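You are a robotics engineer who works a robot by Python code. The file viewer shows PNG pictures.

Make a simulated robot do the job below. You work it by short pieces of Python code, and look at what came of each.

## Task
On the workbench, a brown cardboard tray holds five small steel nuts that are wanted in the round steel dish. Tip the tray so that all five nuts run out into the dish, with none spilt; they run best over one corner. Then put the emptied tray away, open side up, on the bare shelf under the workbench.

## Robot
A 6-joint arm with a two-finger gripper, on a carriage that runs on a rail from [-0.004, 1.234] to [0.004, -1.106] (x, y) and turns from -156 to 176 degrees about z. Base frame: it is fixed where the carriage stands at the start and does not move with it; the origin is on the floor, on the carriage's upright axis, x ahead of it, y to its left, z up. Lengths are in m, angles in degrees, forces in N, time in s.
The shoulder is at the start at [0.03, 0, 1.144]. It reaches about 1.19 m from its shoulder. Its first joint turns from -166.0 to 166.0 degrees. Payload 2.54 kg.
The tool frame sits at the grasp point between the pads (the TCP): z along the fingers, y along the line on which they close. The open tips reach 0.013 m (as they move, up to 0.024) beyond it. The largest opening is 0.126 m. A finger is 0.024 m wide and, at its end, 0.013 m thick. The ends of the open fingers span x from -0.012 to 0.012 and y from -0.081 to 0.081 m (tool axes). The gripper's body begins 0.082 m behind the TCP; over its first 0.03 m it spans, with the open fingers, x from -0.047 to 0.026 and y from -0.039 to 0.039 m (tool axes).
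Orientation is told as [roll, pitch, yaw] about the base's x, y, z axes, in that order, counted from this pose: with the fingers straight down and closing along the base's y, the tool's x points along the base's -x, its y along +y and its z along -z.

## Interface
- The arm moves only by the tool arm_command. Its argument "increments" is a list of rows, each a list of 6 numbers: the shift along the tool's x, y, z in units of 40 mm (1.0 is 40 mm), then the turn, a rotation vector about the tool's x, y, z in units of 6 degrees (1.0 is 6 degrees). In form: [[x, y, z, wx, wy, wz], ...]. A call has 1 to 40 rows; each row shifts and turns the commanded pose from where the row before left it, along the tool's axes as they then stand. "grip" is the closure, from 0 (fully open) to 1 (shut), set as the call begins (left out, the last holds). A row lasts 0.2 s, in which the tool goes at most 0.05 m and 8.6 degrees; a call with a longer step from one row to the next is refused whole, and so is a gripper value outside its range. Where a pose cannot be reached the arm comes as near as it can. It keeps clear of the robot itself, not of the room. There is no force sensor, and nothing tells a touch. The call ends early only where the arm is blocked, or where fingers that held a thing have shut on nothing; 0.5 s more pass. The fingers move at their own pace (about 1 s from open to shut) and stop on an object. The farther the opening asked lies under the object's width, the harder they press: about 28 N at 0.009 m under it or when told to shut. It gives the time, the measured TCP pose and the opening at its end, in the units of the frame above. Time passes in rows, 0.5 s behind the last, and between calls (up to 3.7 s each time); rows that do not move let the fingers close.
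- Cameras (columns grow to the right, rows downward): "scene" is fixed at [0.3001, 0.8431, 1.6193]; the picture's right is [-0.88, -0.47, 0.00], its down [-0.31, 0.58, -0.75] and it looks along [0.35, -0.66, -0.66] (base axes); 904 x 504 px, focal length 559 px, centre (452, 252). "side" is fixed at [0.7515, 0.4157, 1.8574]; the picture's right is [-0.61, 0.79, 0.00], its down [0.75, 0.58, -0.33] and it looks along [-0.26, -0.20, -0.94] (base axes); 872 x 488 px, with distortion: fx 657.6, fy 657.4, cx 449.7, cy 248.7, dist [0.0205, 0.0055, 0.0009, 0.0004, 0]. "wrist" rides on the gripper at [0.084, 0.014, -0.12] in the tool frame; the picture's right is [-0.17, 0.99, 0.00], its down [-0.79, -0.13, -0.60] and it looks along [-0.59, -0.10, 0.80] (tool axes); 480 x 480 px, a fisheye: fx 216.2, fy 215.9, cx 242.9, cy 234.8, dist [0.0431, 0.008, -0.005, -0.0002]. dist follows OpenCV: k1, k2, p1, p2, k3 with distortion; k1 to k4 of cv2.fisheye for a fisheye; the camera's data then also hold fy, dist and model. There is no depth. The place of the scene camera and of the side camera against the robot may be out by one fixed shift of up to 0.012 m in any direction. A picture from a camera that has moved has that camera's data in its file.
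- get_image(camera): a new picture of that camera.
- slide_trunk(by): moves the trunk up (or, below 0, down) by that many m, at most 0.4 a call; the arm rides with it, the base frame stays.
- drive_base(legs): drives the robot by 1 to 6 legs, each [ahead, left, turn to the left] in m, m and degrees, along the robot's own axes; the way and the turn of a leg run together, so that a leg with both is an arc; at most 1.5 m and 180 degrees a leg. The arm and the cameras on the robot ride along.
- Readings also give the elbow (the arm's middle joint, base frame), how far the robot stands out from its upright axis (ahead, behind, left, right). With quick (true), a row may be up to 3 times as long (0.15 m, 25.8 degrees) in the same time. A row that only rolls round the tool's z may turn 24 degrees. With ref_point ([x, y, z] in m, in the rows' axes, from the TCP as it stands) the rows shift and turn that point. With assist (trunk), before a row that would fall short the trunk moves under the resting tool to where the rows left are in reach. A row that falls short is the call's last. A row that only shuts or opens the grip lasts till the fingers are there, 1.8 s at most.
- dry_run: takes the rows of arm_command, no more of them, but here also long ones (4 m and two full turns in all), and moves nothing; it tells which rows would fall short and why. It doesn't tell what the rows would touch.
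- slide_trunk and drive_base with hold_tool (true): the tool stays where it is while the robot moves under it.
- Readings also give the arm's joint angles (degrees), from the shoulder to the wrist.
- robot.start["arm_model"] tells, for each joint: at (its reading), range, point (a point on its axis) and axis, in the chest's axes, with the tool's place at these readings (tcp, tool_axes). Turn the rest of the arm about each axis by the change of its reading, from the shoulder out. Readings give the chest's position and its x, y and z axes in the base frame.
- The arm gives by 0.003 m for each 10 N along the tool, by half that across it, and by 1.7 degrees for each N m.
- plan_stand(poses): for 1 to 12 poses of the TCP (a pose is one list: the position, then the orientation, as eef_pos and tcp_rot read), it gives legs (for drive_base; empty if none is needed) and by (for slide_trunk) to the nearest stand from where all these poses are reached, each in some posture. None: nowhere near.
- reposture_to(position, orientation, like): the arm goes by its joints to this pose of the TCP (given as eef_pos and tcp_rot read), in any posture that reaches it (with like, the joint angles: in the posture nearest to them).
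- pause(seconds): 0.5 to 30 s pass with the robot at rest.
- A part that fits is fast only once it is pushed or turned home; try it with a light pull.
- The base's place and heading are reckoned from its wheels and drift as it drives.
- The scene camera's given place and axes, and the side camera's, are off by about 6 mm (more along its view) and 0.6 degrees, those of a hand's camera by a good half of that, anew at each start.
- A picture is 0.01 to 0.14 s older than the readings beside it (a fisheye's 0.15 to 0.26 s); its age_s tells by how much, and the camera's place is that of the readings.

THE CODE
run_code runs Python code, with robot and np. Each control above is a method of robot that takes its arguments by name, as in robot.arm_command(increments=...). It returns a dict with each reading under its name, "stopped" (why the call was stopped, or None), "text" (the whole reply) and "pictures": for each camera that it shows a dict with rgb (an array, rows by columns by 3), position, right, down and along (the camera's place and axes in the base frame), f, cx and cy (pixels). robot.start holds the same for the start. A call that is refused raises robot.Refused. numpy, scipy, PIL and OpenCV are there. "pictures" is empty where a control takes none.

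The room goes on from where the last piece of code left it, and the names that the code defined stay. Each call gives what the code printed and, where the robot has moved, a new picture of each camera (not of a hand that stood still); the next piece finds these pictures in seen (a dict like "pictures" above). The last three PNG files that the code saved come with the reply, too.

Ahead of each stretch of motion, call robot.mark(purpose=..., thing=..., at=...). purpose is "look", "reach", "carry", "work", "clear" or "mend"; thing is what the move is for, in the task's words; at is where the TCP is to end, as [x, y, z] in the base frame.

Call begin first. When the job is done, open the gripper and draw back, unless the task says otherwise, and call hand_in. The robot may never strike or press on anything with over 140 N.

Request:
begin()

```text
The code runs in /workdir/runs/start0.
t: 0.0
eef_pos: [0.3316, 0.4629, 1.3296]
tcp_rot: [-0.1, 0.0, 0.0]
width: 0.1247
joint angles: [-57.0, 5.1, 0.0, 93.3, 0.0, 90.0, 56.9]
elbow: [0.052, 0.0349, 1.5912]
trunk travel left (down, up): [-0.364, 0.126]
robot x, y, heading: [0.0019, -0.0007, 0.1]
stands out: [0.383, 0.238, 1.464, 1.337]
chest position: [-0.0005, -0.0014, 1.1443]
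chest axes: [[1.0, 0.0, 0.0], [0.0, 1.0, 0.0], [0.0, 0.0, 1.0]]
at 0 s; pictures: scene, wrist, side
```

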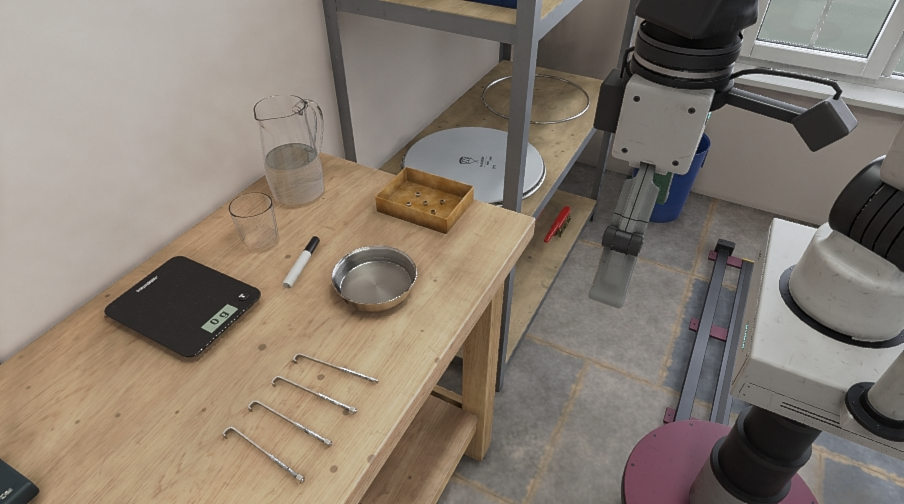

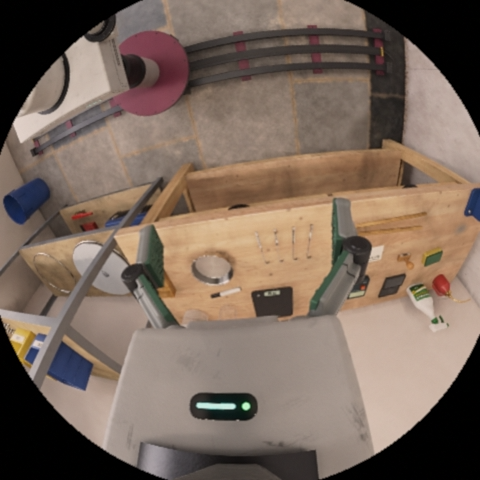

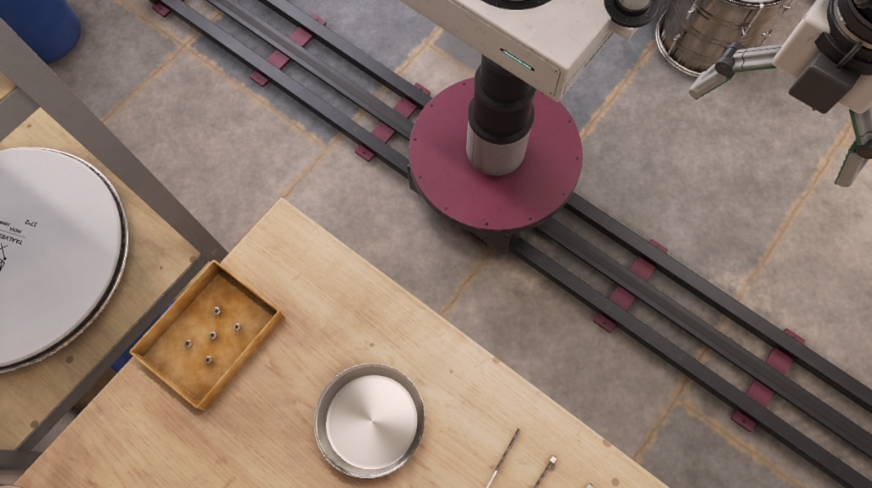

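```python
import cv2, json
from PIL import Image
S=robot.start
for k,v in S.items():
    if k!='pictures': print(k, v)
for c,p in S['pictures'].items():
    print(c,{k:(v if k!='rgb' else v.shape) for k,v in p.items()})
    Image.fromarray(p['rgb']).save(f'{c}0.png')
def crop(img,box,sc,name):
    x0,y0,x1,y1=box
    a=cv2.resize(img[y0:y1,x0:x1],None,fx=sc,fy=sc,interpolation=cv2.INTER_CUBIC)
    Image.fromarray(a).save(name)
P=S['pictures']
crop(P['scene']['rgb'],(320,150,500,330),6,'a.png')
crop(P['side']['rgb'],(120,250,300,420),6,'b.png')
crop(P['wrist']['rgb'],(0,0,480,480),2.5,'c.png')
```

```text
stopped None
text t: 0.0
eef_pos: [0.3316, 0.4629, 1.3296]
tcp_rot: [-0.1, 0.0, 0.0]
width: 0.1247
joint angles: [-57.0, 5.1, 0.0, 93.3, 0.0, 90.0, 56.9]
elbow: [0.052, 0.0349, 1.5912]
trunk travel left (down, up): [-0.364, 0.126]
robot x, y, heading: [0.0019, -0.0007, 0.1]
stands out: [0.383, 0.238, 1.464, 1.337]
chest position: [-0.0005, -0.0014, 1.1443]
chest axes: [[1.0, 0.0, 0.0], [0.0, 1.0, 0.0], [0.0, 0.0, 1.0]]
t 0.0
eef_pos [0.3316, 0.4629, 1.3296]
tcp_rot [-0.1, 0.0, 0.0]
width 0.1247
joint angles [-57.0, 5.1, 0.0, 93.3, 0.0, 90.0, 56.9]
elbow [0.052, 0.0349, 1.5912]
trunk travel left (down, up) [-0.364, 0.126]
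robot x, y, heading [0.0019, -0.0007, 0.1]
stands out [0.383, 0.238, 1.464, 1.337]
chest position [-0.0005, -0.0014, 1.1443]
chest axes [[1.0, 0.0, 0.0], [0.0, 1.0, 0.0], [0.0, 0.0, 1.0]]
arm_model {'at': [-56.96, 5.14, 0.0, 93.26, -0.01, 90.0, 56.93], 'range': [[-164.0, 164.0], [-52.0, 84.0], [0.0, 0.0], [28.0, 167.0], [-164.0, 164.0], [-115.0, 115.0], [-172.0, 172.0]], 'point': [[0.03, 0.0, -0.178], [0.03, 0.0, 0.0], [0.0366, 0.0101, 0.1336], [0.0519, 0.0336, 0.4454], [0.2766, 0.3791, 0.422], [0.3311, 0.4629, 0.422], [0.3311, 0.4629, 0.357]], 'axis': [[0.0, 0.0, -1.0], [0.0, 0.0, 0.0], [0.0, 0.0, 0.0], [0.0, 0.0, 0.0], [0.5452, 0.8383, 0.0], [-0.8383, 0.5452, -0.0001], [0.0001, -0.0001, -1.0]], 'slides': [False, False, False, False, False, False, False], 'tcp': [0.3311, 0.4629, 0.1862], 'tool_axes': [[-1.0, -0.0005, -0.0001], [-0.0005, 1.0, -0.0001], [0.0001, -0.0001, -1.0]]}
scene {'position': array([0.3001, 0.8431, 1.6193]), 'right': array([-0.8808, -0.4734,  0.    ]), 'down': array([-0.3142,  0.5845, -0.7481]), 'along': array([ 0.3542, -0.659 , -0.6636]), 'f': 558.9, 'cx': 452.0, 'cy': 252.0, 'age_s': 0.088, 'rgb': (504, 904, 3)}
wrist {'position': array([0.2474, 0.4765, 1.4498]), 'right': array([1.634e-01, 9.866e-01, 4.000e-04]), 'down': array([ 0.7904, -0.1312,  0.5984]), 'along': array([ 0.5904, -0.0975, -0.8012]), 'f': 216.2, 'cx': 242.9, 'cy': 234.8, 'fy': 215.9, 'dist': array([ 0.0431,  0.008 , -0.005 , -0.0002]), 'model': 'fisheye', 'age_s': 0.21, 'rgb': (480, 480, 3)}
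side {'position': array([0.7515, 0.4157, 1.8574]), 'right': array([-0.612 ,  0.7909,  0.    ]), 'down': array([ 0.746 ,  0.5773, -0.332 ]), 'along': array([-0.2626, -0.2032, -0.9433]), 'f': 657.6, 'cx': 449.7, 'cy': 248.7, 'fy': 657.4, 'dist': array([0.0205, 0.0055, 0.0009, 0.0004, 0.    ]), 'model': 'radial', 'age_s': 0.121, 'rgb': (488, 872, 3)}
at 0 s; pictures: a.png, b.png, c.png
```

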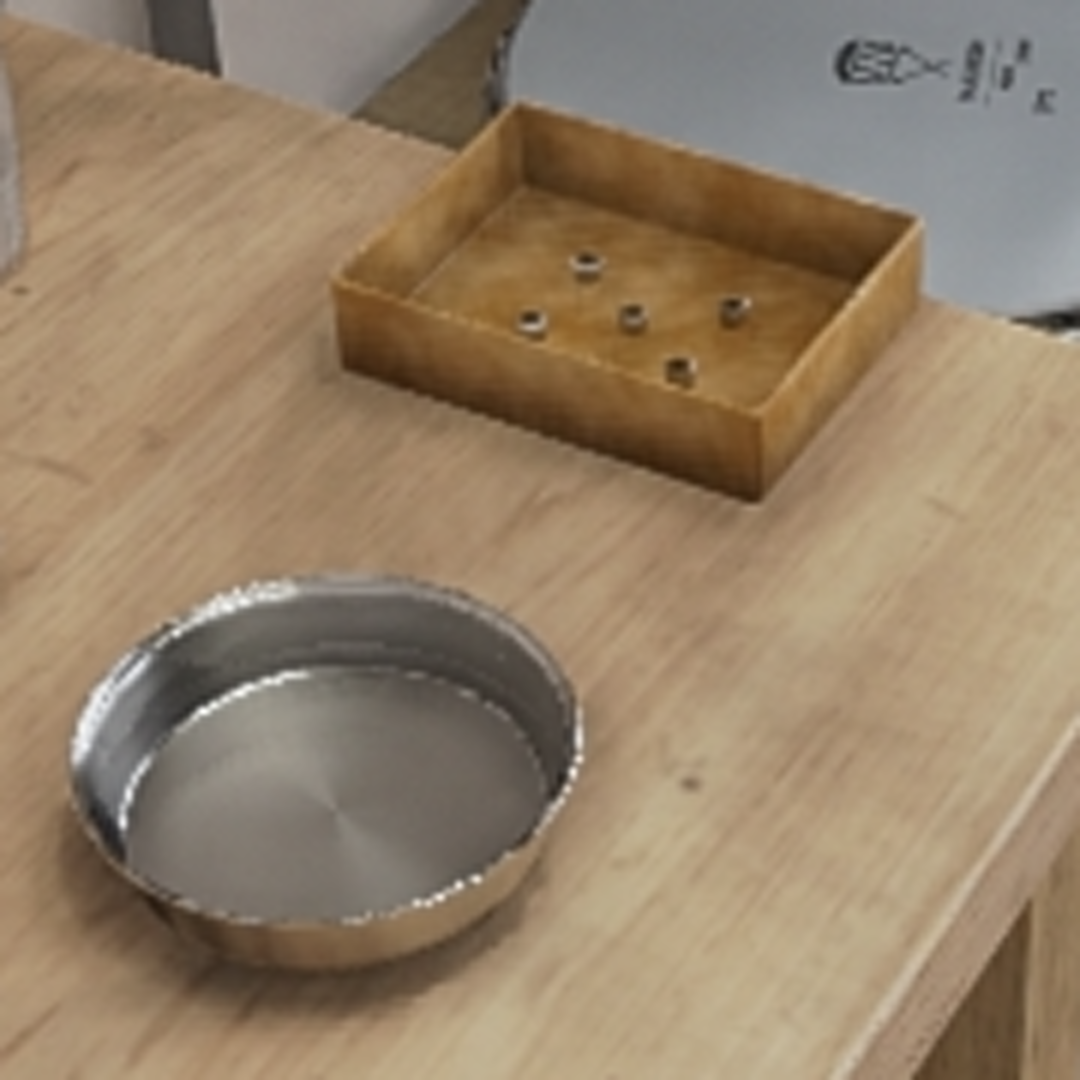

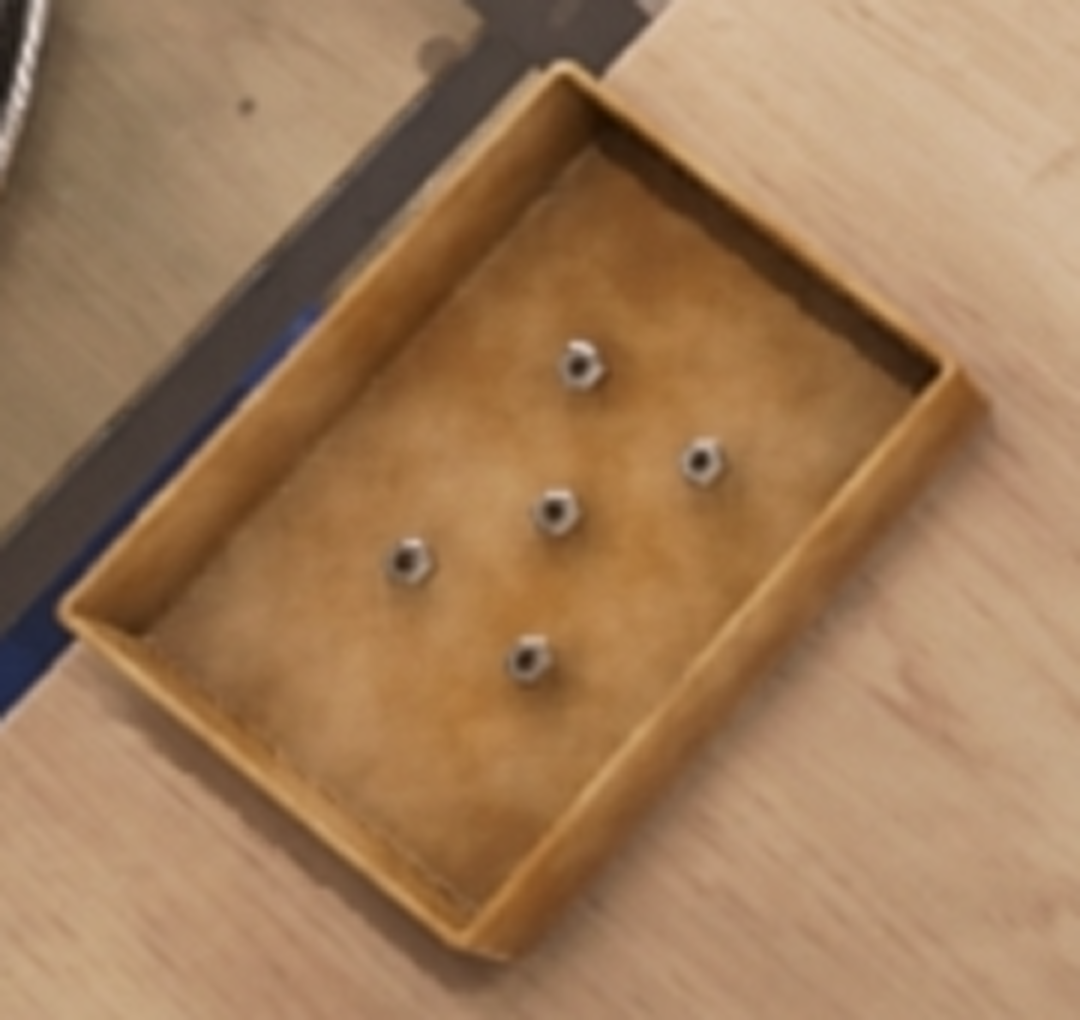

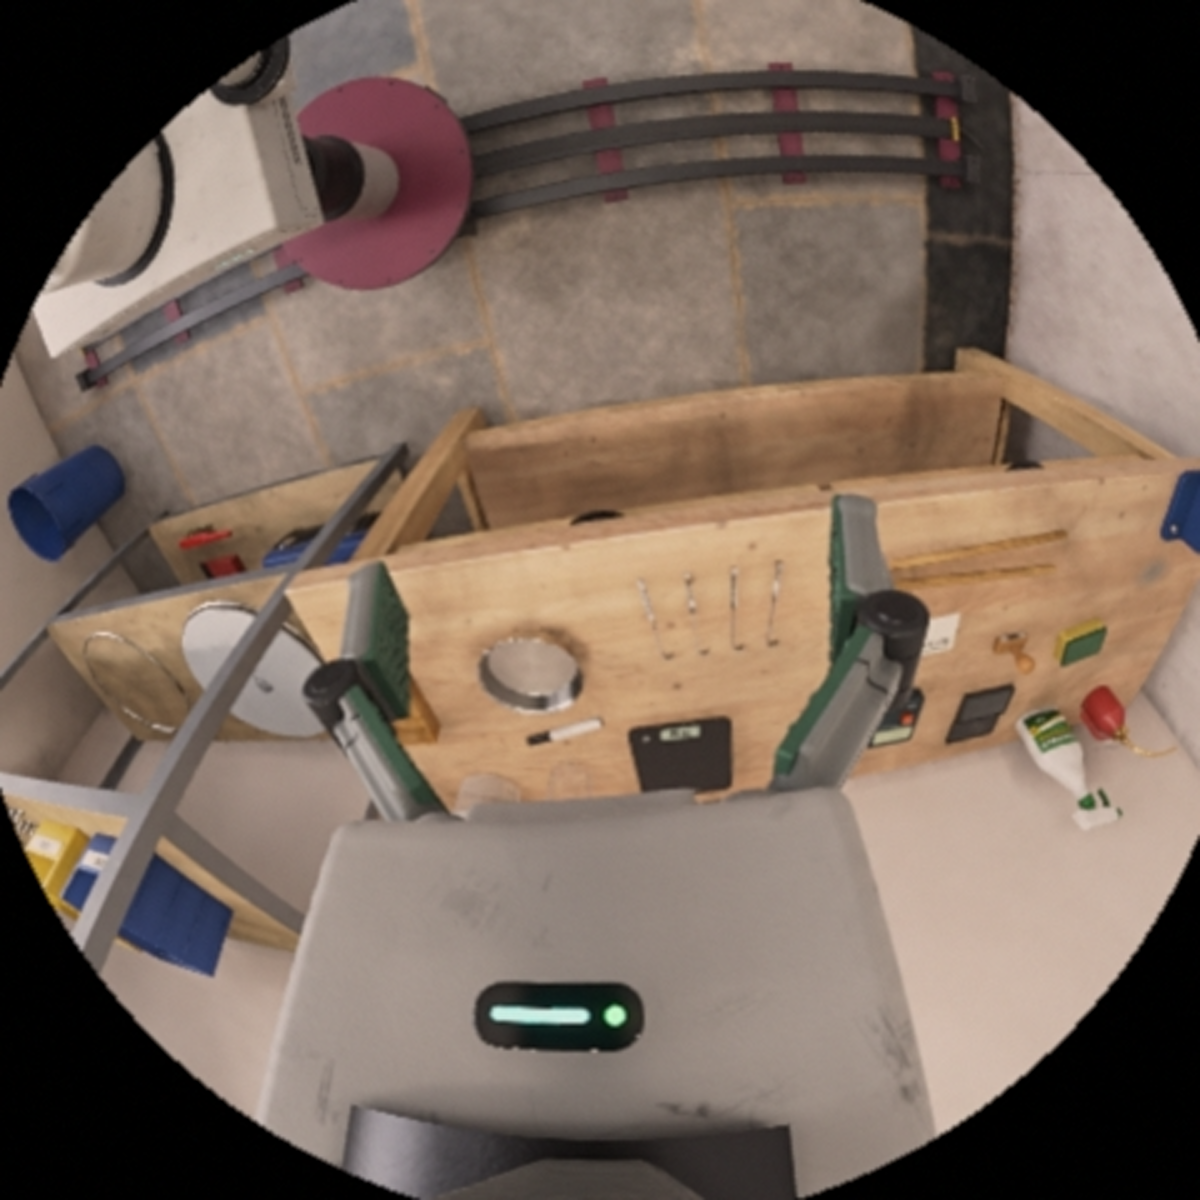

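```python
from scipy.spatial.transform import Rotation as Rot
from scipy.optimize import least_squares
np.set_printoptions(precision=4,suppress=True,linewidth=150)
def Kof(p): return np.array([[p['f'],0,p['cx']],[0,p.get('fy',p['f']),p['cy']],[0,0,1.]])
def Rc(p): return np.array([p['right'],p['down'],p['along']]).T
def ray(p,uv):
    pts=np.array([[uv]],float)
    if p.get('model')=='fisheye':
        x=(uv[0]-p['cx'])/p['f']; y=(uv[1]-p['cy'])/p['fy']; rd=np.hypot(x,y); k=p['dist']
        th=rd
        for i in range(20):
            th=rd/(1+k[0]*th**2+k[1]*th**4+k[2]*th**6+k[3]*th**8)
        d=np.array([np.sin(th)*x/rd,np.sin(th)*y/rd,np.cos(th)])
    elif 'dist' in p:
        n=cv2.undistortPoints(pts,Kof(p),np.array(p['dist']))[0,0]; d=np.array([n[0],n[1],1])
    else:
        d=np.array([(uv[0]-p['cx'])/p['f'],(uv[1]-p['cy'])/p['f'],1])
    d=Rc(p)@d
    return np.array(p['position']),d/np.linalg.norm(d)
def proj(p,X):
    X=np.atleast_2d(np.array(X,float))
    c=(X-np.array(p['position']))@Rc(p)
    if p.get('model')=='fisheye':
        r=np.hypot(c[:,0],c[:,1]); th=np.arctan2(r,c[:,2]); k=p['dist']
        rd=th*(1+k[0]*th**2+k[1]*th**4+k[2]*th**6+k[3]*th**8)
        return np.c_[p['cx']+p['f']*rd*c[:,0]/r,p['cy']+p['fy']*rd*c[:,1]/r]
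    return cv2.projectPoints(c,np.zeros(3),np.zeros(3),Kof(p),np.array(p.get('dist',np.zeros(5)),float))[0][:,0]
def tri(*rs):
    A=np.zeros((3,3));b=np.zeros(3)
    for o,d in rs:
        M=np.eye(3)-np.outer(d,d);A+=M;b+=M@o
    X=np.linalg.solve(A,b)
    return X,[round(float(np.linalg.norm(np.cross(X-o,d))),4) for o,d in rs]
def onz(p,uv,z):
    o,d=ray(p,uv); return o+d*(z-o[2])/d[2]
def onx(p,uv,x):
    o,d=ray(p,uv); return o+d*(x-o[0])/d[0]
def un(box,sc,uv): return (box[0]+(uv[0]+.5)/sc-.5, box[1]+(uv[1]+.5)/sc-.5)
sc,sd,wr=P['scene'],P['side'],P['wrist']
A=lambda u,v:un((320,150),6,(u,v)); B=lambda u,v:un((120,250),6,(u,v)); C=lambda u,v:un((0,0),2.5,(u,v))
prs={'rim x+ y-':(A(517,103),B(62,612)),'rim x- y-':(A(921,217),B(565,65)),'rim x- y+':(A(760,415),B(952,362)),'rim x+ y+':(A(335,278),B(464,946)),
'bot x- y+':(A(758,500),B(989,405)),'bot x+ y+':(A(343,367),B(510,960)),
'n1':(A(587,262),B(408,561)),'n2':(A(532,320),B(528,659)),'n3':(A(632,314),B(554,510)),'n4':(A(734,306),B(580,365)),'n5':(A(680,366),B(701,460)),
'bench corner':((535,219),(282,198))}
for k,(a,b) in prs.items(): print(k,*tri(ray(sc,a),ray(sd,b)))
crop(sd['rgb'],(300,350,440,488),7,'a.png')
crop(sc['rgb'],(340,200,620,504),3.5,'b.png')
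crop(wr['rgb'],(100,120,480,270),3.5,'c.png')
```

```text
rim x+ y- [ 0.8916 -0.0432  0.9338] [0.002, 0.002]
rim x- y- [ 0.7237 -0.044   0.9375] [0.0022, 0.0022]
rim x- y+ [0.7208 0.0807 0.9358] [0.0019, 0.0019]
rim x+ y+ [0.8874 0.0853 0.9364] [0.0005, 0.0005]
bot x- y+ [0.7216 0.082  0.8997] [0.0014, 0.0014]
bot x+ y+ [0.8898 0.0819 0.8949] [0.0013, 0.0013]
n1 [0.8364 0.0004 0.9076] [0.002, 0.002]
n2 [0.8356 0.0399 0.9075] [0.0019, 0.0019]
n3 [0.8062 0.0193 0.9072] [0.0022, 0.0022]
n4 [ 0.7762 -0.0011  0.9079] [0.002, 0.002]
n5 [0.7753 0.0392 0.9085] [0.002, 0.002]
bench corner [ 0.5815 -0.0534  0.8947] [0.0028, 0.0028]
at 0 s; pictures: a.png, b.png, c.png
```

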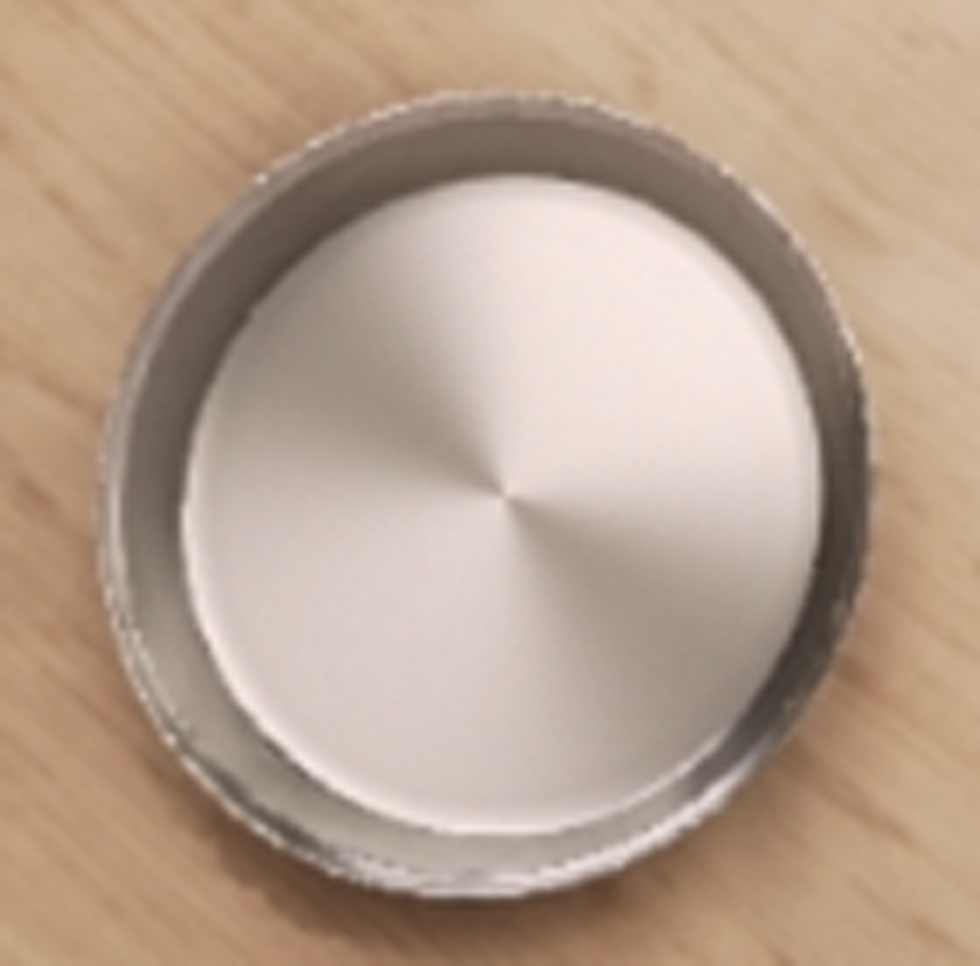

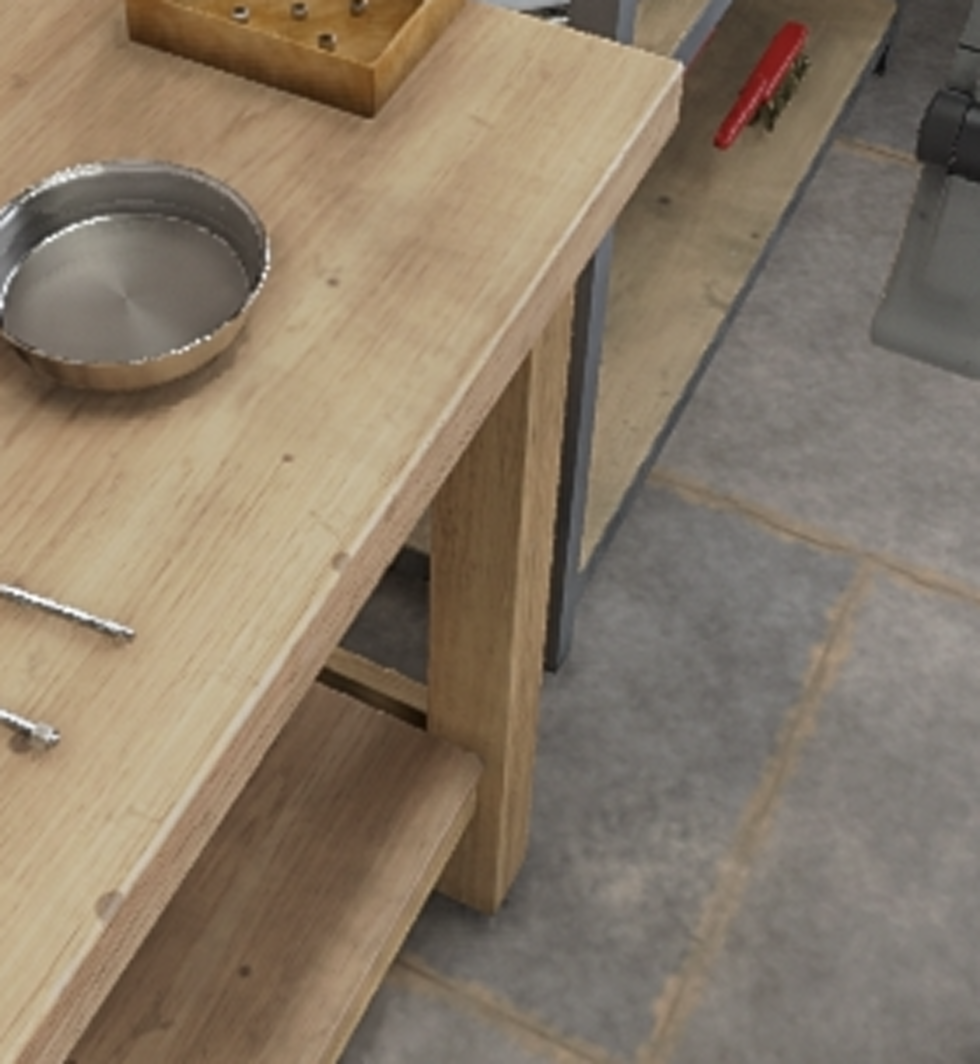

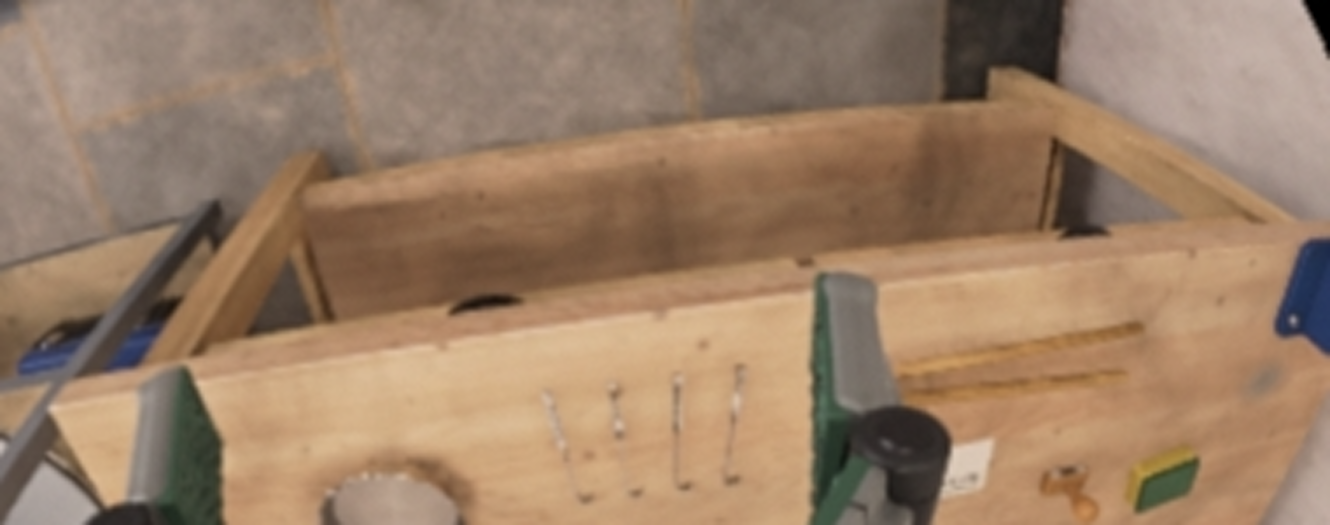

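```python
D=lambda u,v:un((300,350),7,(u,v)); E=lambda u,v:un((340,200),3.5,(u,v)); F=lambda u,v:un((100,120),3.5,(u,v))
print('dish bottom centre',tri(ray(sc,A(333,812)),ray(sd,D(505,497))))
# rim circle
rs=[D(*q) for q in [(490,90),(260,180),(100,540),(170,745),(330,870),(480,899),(720,808),(835,640),(877,480),(795,235),(135,370)]]
rc=[A(*q) for q in [(70,760),(100,670),(230,592),(350,570),(480,603),(583,735),(545,825),(470,885),(330,925),(190,905),(110,850)]]
def rr(x):
    return [np.linalg.norm(onz(sd,q,x[2])[:2]-x[:2])-x[3] for q in rs]+[np.linalg.norm(onz(sc,q,x[2])[:2]-x[:2])-x[3] for q in rc]
r=least_squares(rr,[.75,.3,.94,.08]);print('rim',r.x,np.abs(r.fun).max())
print('floor r',[np.linalg.norm(onz(sd,D(*q),.903)-onz(sd,D(505,497),.903)) for q in [(510,175),(183,520),(490,833),(822,500)]])
print('shelf corner',tri(ray(sc,E(480,757)),ray(wr,F(305,192))))
print('leg foot',onz(sc,E(497,912),0),onz(sc,E(438,893),0),onz(sc,E(528,860),0),onz(wr,F(322,150),0))
print('leg foot tri',tri(ray(sc,E(497,912)),ray(wr,F(322,150))))
print('bench corner',tri(ray(sc,(535,219)),ray(sd,(282,198)),ray(wr,F(50,403))))
print('other leg',onz(wr,F(990,68),0))
for x in (.6,.61,.62,.63,.64):
    print(x,onx(sc,E(480,757),x),onx(sc,E(310,1064),x),onx(sc,E(335,1064),x),onx(wr,F(305,192),x),onx(wr,F(700,130),x),onx(wr,F(1040,105),x))
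print('bench front edge',[onz(sc,E(*q),.898) for q in [(683,65),(350,560),(40,1030)]],[onz(sd,q,.898) for q in [(282,198),(495,357),(665,486)]])
print('bench thickness',onx(sc,E(678,120),.5815))
print('knob',[onx(wr,F(487,297),x) for x in (.58,.6,.62)],[onx(wr,F(1085,228),x) for x in (.58,.6,.62)])
print('rack post',onz(sc,E(560,672),0),onz(sc,E(573,650),0),onz(wr,F(215,203),0))
print('jug',onz(sc,(298,190),.9),'glass',onz(sc,(258,238),.9),'pen',onz(sc,(316,239),.905),onz(sc,(287,286),.905),'hook',onz(sc,(378,381),.9),onz(sc,(295,358),.9),'scale',onz(sc,(261,292),.91),onz(sc,(190,358),.91))
print(robot.start['arm_model'])
help(robot)
```

```text
dish bottom centre (array([0.7565, 0.2823, 0.9111]), [0.0013, 0.0013])
rim [0.7561 0.2821 0.9414 0.0746] 0.003031985637087356
floor r [np.float64(0.06412835588875886), np.float64(0.06449303527967377), np.float64(0.06371921494193142), np.float64(0.0636954910646703)]
shelf corner (array([0.6239, 0.0917, 0.3085]), [0.0073, 0.0073])
leg foot [0.6273 0.0417 0.    ] [0.6812 0.0504 0.    ] [ 0.6246 -0.016   0.    ] [0.6361 0.0507 0.    ]
leg foot tri (array([0.6186, 0.068 , 0.0556]), [0.0026, 0.0026])
bench corner (array([ 0.5819, -0.0517,  0.8938]), [0.0016, 0.0045, 0.0037])
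other leg [0.6231 1.4445 0.    ]
0.6 [0.6    0.1591 0.4317] [0.6    0.3928 0.4202] [0.6    0.364  0.3637] [0.6    0.1116 0.3596] [0.6    0.7178 0.3576] [0.6    1.3281 0.3397]
0.61 [0.61   0.1363 0.3921] [0.61   0.3778 0.3802] [0.61   0.348  0.3219] [0.61   0.1013 0.3287] [0.61   0.7247 0.3266] [0.61   1.3523 0.3082]
0.62 [0.62   0.1135 0.3525] [0.62   0.3628 0.3403] [0.62   0.3321 0.28  ] [0.62   0.0909 0.2978] [0.62   0.7315 0.2956] [0.62   1.3764 0.2768]
0.63 [0.63   0.0907 0.3129] [0.63   0.3478 0.3003] [0.63   0.3161 0.2381] [0.63   0.0806 0.2669] [0.63   0.7384 0.2646] [0.63   1.4006 0.2453]
0.64 [0.64   0.0679 0.2733] [0.64   0.3328 0.2603] [0.64   0.3001 0.1963] [0.64   0.0702 0.236 ] [0.64   0.7452 0.2336] [0.64   1.4247 0.2138]
bench front edge [array([ 0.5832, -0.0486,  0.898 ]), array([0.5798, 0.3645, 0.898 ]), array([0.5757, 0.609 , 0.898 ])] [array([ 0.5798, -0.0539,  0.898 ]), array([0.5766, 0.364 , 0.898 ]), array([0.5761, 0.6515, 0.898 ])]
bench thickness [ 0.5815 -0.0468  0.8573]
knob [array([0.58  , 0.4081, 0.8305]), array([0.6   , 0.404 , 0.7933]), array([0.62  , 0.3998, 0.7561])] [array([0.58  , 1.04  , 0.8278]), array([0.6   , 1.0739, 0.7904]), array([0.62  , 1.1078, 0.753 ])]
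rack post [ 0.682  -0.2104  0.    ] [ 0.6814 -0.2396  0.    ] [ 0.6977 -0.2088  0.    ]
jug [1.0828 0.108  0.9   ] glass [1.045 0.275 0.9  ] pen [0.9366 0.227  0.905 ] [0.8996 0.3559 0.905 ] hook [0.6427 0.4462 0.9   ] [0.7841 0.4724 0.9   ] scale [0.9259 0.3927 0.91  ] [0.9231 0.5558 0.91  ]
{'at': [-56.96, 5.14, 0.0, 93.26, -0.01, 90.0, 56.93], 'range': [[-164.0, 164.0], [-52.0, 84.0], [0.0, 0.0], [28.0, 167.0], [-164.0, 164.0], [-115.0, 115.0], [-172.0, 172.0]], 'point': [[0.03, 0.0, -0.178], [0.03, 0.0, 0.0], [0.0366, 0.0101, 0.1336], [0.0519, 0.0336, 0.4454], [0.2766, 0.3791, 0.422], [0.3311, 0.4629, 0.422], [0.3311, 0.4629, 0.357]], 'axis': [[0.0, 0.0, -1.0], [0.0, 0.0, 0.0], [0.0, 0.0, 0.0], [0.0, 0.0, 0.0], [0.5452, 0.8383, 0.0], [-0.8383, 0.5452, -0.0001], [0.0001, -0.0001, -1.0]], 'slides': [False, False, False, False, False, False, False], 'tcp': [0.3311, 0.4629, 0.1862], 'tool_axes': [[-1.0, -0.0005, -0.0001], [-0.0005, 1.0, -0.0001], [0.0001, -0.0001, -1.0]]}
Help on Robot in module __main__ object:

class Robot(builtins.object)
 |  Methods defined here:
 |
 |  __getattr__(self, name)
 |
 |  __init__(self)
 |      Initialize self.  See help(type(self)) for accurate signature.
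 |
 |  ----------------------------------------------------------------------
 |  Data descriptors defined here:
 |
 |  __dict__
 |      dictionary for instance variables
 |
 |  __weakref__
 |      list of weak references to the object
 |
 |  ----------------------------------------------------------------------
 |  Data and other attributes defined here:
 |
 |  Refused = <class '__main__.Refused'>
at 0 s; pictures: none, as the robot has not moved
```

```python
R0=np.diag([-1.,1,-1])
def R_of(rpy): return Rot.from_euler('xyz',rpy,degrees=True).as_matrix()@R0
def rpy_of(R): return Rot.from_matrix(R@R0.T).as_euler('xyz',degrees=True)
def rot(ax,deg): ax=np.array(ax,float); return Rot.from_rotvec(ax/np.linalg.norm(ax)*np.radians(deg)).as_matrix()
AM=S['arm_model']; AX=np.array(AM['axis'],float); AX[1]=AX[5]; AX[3]=AX[5]; PT=np.array(AM['point']); Q0=np.array(AM['at']); RNG=np.array(AM['range'])
def fk(q,chest):
    R=np.eye(3);t=np.array(chest,float);pts=[]
    for i in range(7):
        pts.append(R@PT[i]+t)
        if i==2: continue
        Ri=rot(AX[i],q[i]-Q0[i]); t=t+R@(PT[i]-Ri@PT[i]); R=R@Ri
    return R@np.array(AM['tcp'])+t,R@np.array(AM['tool_axes']).T,np.array(pts)
IDX=[0,1,3,4,5,6]
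def ik(p,R,chest,q0):
    def f(x):
        q=np.zeros(7);q[IDX]=x;pp,RR,_=fk(q,chest)
        return np.r_[(pp-p)*5,Rot.from_matrix(RR@R.T).as_rotvec()]
    r=least_squares(f,np.array(q0,float)[IDX],method='lm');q=np.zeros(7);q[IDX]=r.x
    return q,np.abs(r.fun).max()
def rows_from(p,R,poses):
    rows=[]
    for p2,R2 in poses:
        rows.append([float(v) for v in np.r_[R.T@(p2-p)/.04,np.degrees(Rot.from_matrix(R.T@R2).as_rotvec())/6]]);p,R=p2,R2
    return rows
p_s=np.array(S['eef_pos']);R_s=R_of(S['tcp_rot'])
Rg=R_of([0,-50,0]);print(Rg)
d=robot.dry_run(increments=rows_from(p_s,R_s,[(np.array([.72,-.044,1.0]),Rg)]))
print(d)
for zc in (1.144,.95,.85,.78):
    print(zc,ik(np.array([.79,-.044,.934]),Rg,[0,0,zc],Q0))
crop(sc['rgb'],(570,0,904,320),3.2,'a.png')
crop(sd['rgb'],(672,0,872,200),5,'b.png')
```

```text
[[-0.6428  0.      0.766 ]
 [ 0.      1.      0.    ]
 [-0.766   0.     -0.6428]]
{'stopped': None, 'text': 'every row is in reach', 'every row is in reach': '', 'pictures': {}}
1.144 (array([  4.3384,  37.9218,   0.    , 111.1891, -17.501 , -11.134 ,  14.3921]), np.float64(1.1102230246251565e-15))
0.95 (array([  4.3402,  20.1861,   0.    , 109.2581,  20.308 ,   9.6227, -22.8454]), np.float64(1.457167719820518e-15))
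0.85 (array([   4.3395,   14.0116,    0.    ,  104.5291, -170.3472,  -20.2059,  168.1316]), np.float64(1.457167719820518e-15))
0.78 (array([ 4.3419, 11.0863,  0.    , 99.7656,  7.1405, 27.8113, -9.1231]), np.float64(4.1472921451002615e-16))
at 0 s; pictures: scene, wrist, side, a.png, b.png
```

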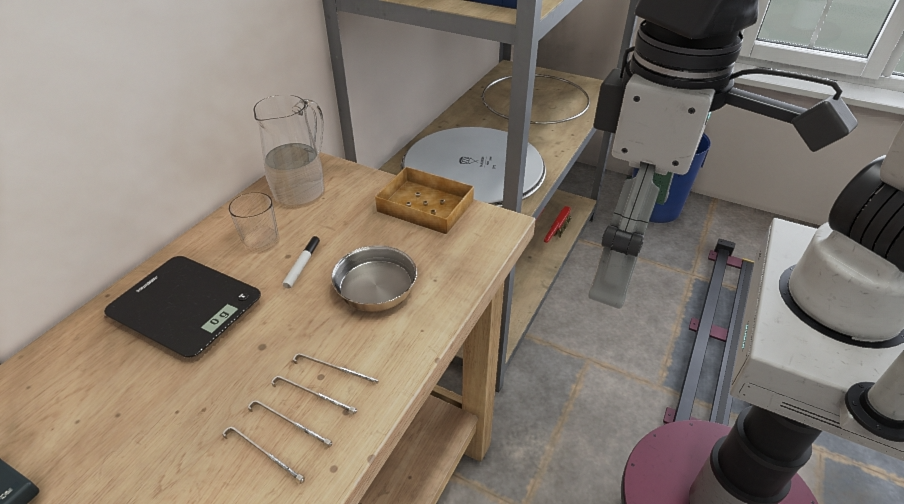

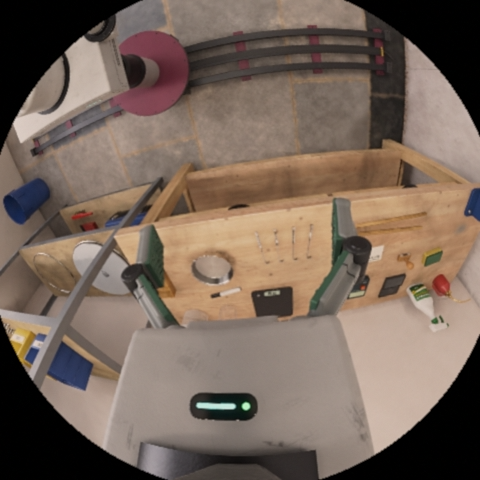

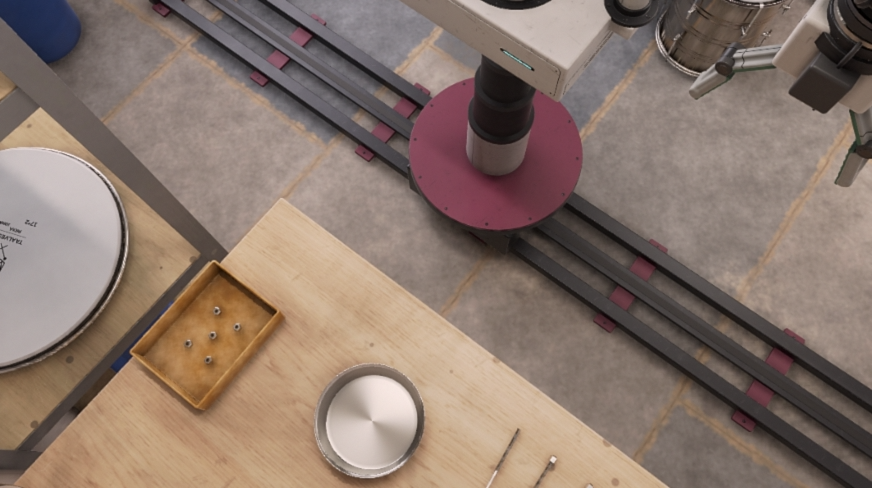

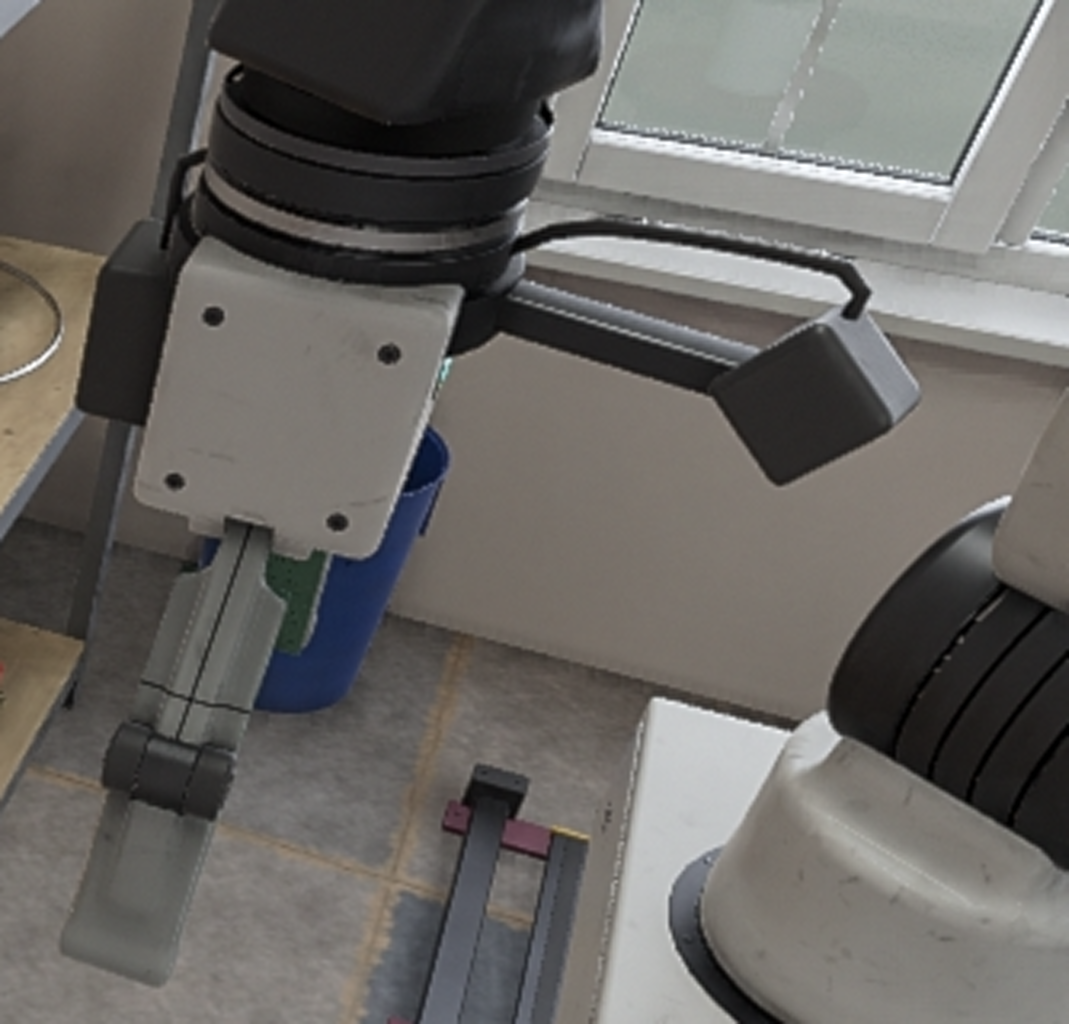

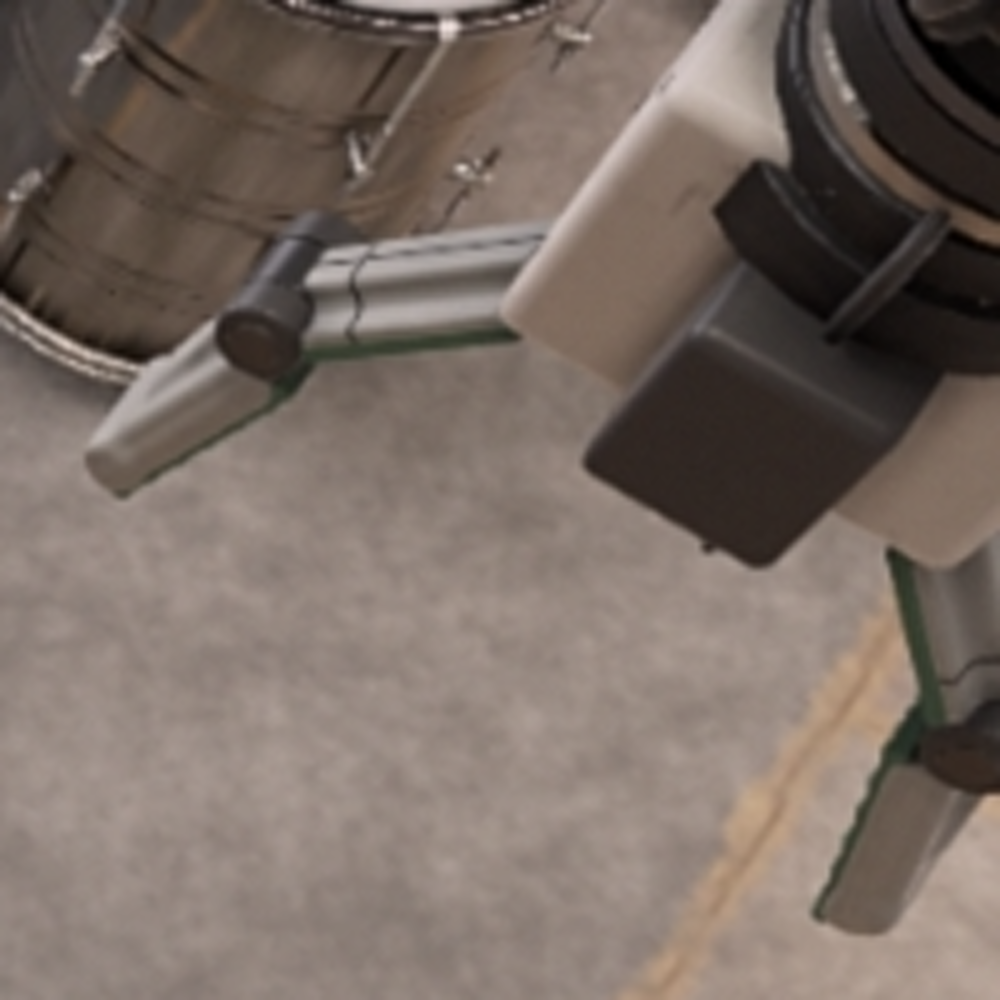

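```python
def overlay(p,polys,box,s,name,col=(255,0,0)):
    x0,y0,x1,y1=box
    a=cv2.resize(p['rgb'][y0:y1,x0:x1],None,fx=s,fy=s,interpolation=cv2.INTER_CUBIC).copy()
    for pl in polys:
        uv=(proj(p,pl)-[x0,y0]+.5)*s-.5
        if len(uv)==1: cv2.circle(a,tuple(int(round(v)) for v in uv[0]),4,col,1)
        else: cv2.polylines(a,[np.round(uv).astype(np.int32)],False,col,1,cv2.LINE_AA)
    Image.fromarray(a).save(name)
def tips(p,R,w,z=.013):
    out=[]
    for s in (1,-1):
        c=np.array([[-.012,s*w/2,z],[.012,s*w/2,z],[.012,s*(w/2+.013),z],[-.012,s*(w/2+.013),z],[-.012,s*w/2,z]])
        out.append(c@R.T+p)
    out.append(np.array([[-.026,-.039,-.082],[.026,-.039,-.082],[.026,.039,-.082],[-.026,.039,-.082],[-.026,-.039,-.082]])@R.T+p)
    out.append(np.array([[.084,.014,-.12]])@R.T+p)
    return out
overlay(sc,tips(p_s,R_s,.1247),(570,0,904,320),3.2,'a.png')
overlay(sd,tips(p_s,R_s,.1247),(672,0,872,200),5,'b.png')
overlay(wr,tips(p_s,R_s,.1247)[:3],(100,170,400,370),4,'c.png')
G=lambda u,v:un((570,0),3.2,(u,v))
for q in [(780,485),(918,392),(860,305),(712,385),(862,270),(600,60),(210,45)]:
    o,dd=ray(sc,G(*q)); X=o+dd*(.4765-o[1])/dd[1]; print(q,R_s.T@(X-p_s))
```

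```text
(780, 485) [ 0.0858  0.0134 -0.1087]
(918, 392) [ 0.0993  0.0134 -0.1319]
(860, 305) [ 0.0845  0.0133 -0.1452]
(712, 385) [ 0.0679  0.0134 -0.1252]
(862, 270) [ 0.0824  0.0133 -0.1514]
(600, 60) [ 0.03    0.0133 -0.179 ]
(210, 45) [-0.0372  0.0133 -0.1709]
at 0 s; pictures: a.png, b.png, c.png
```

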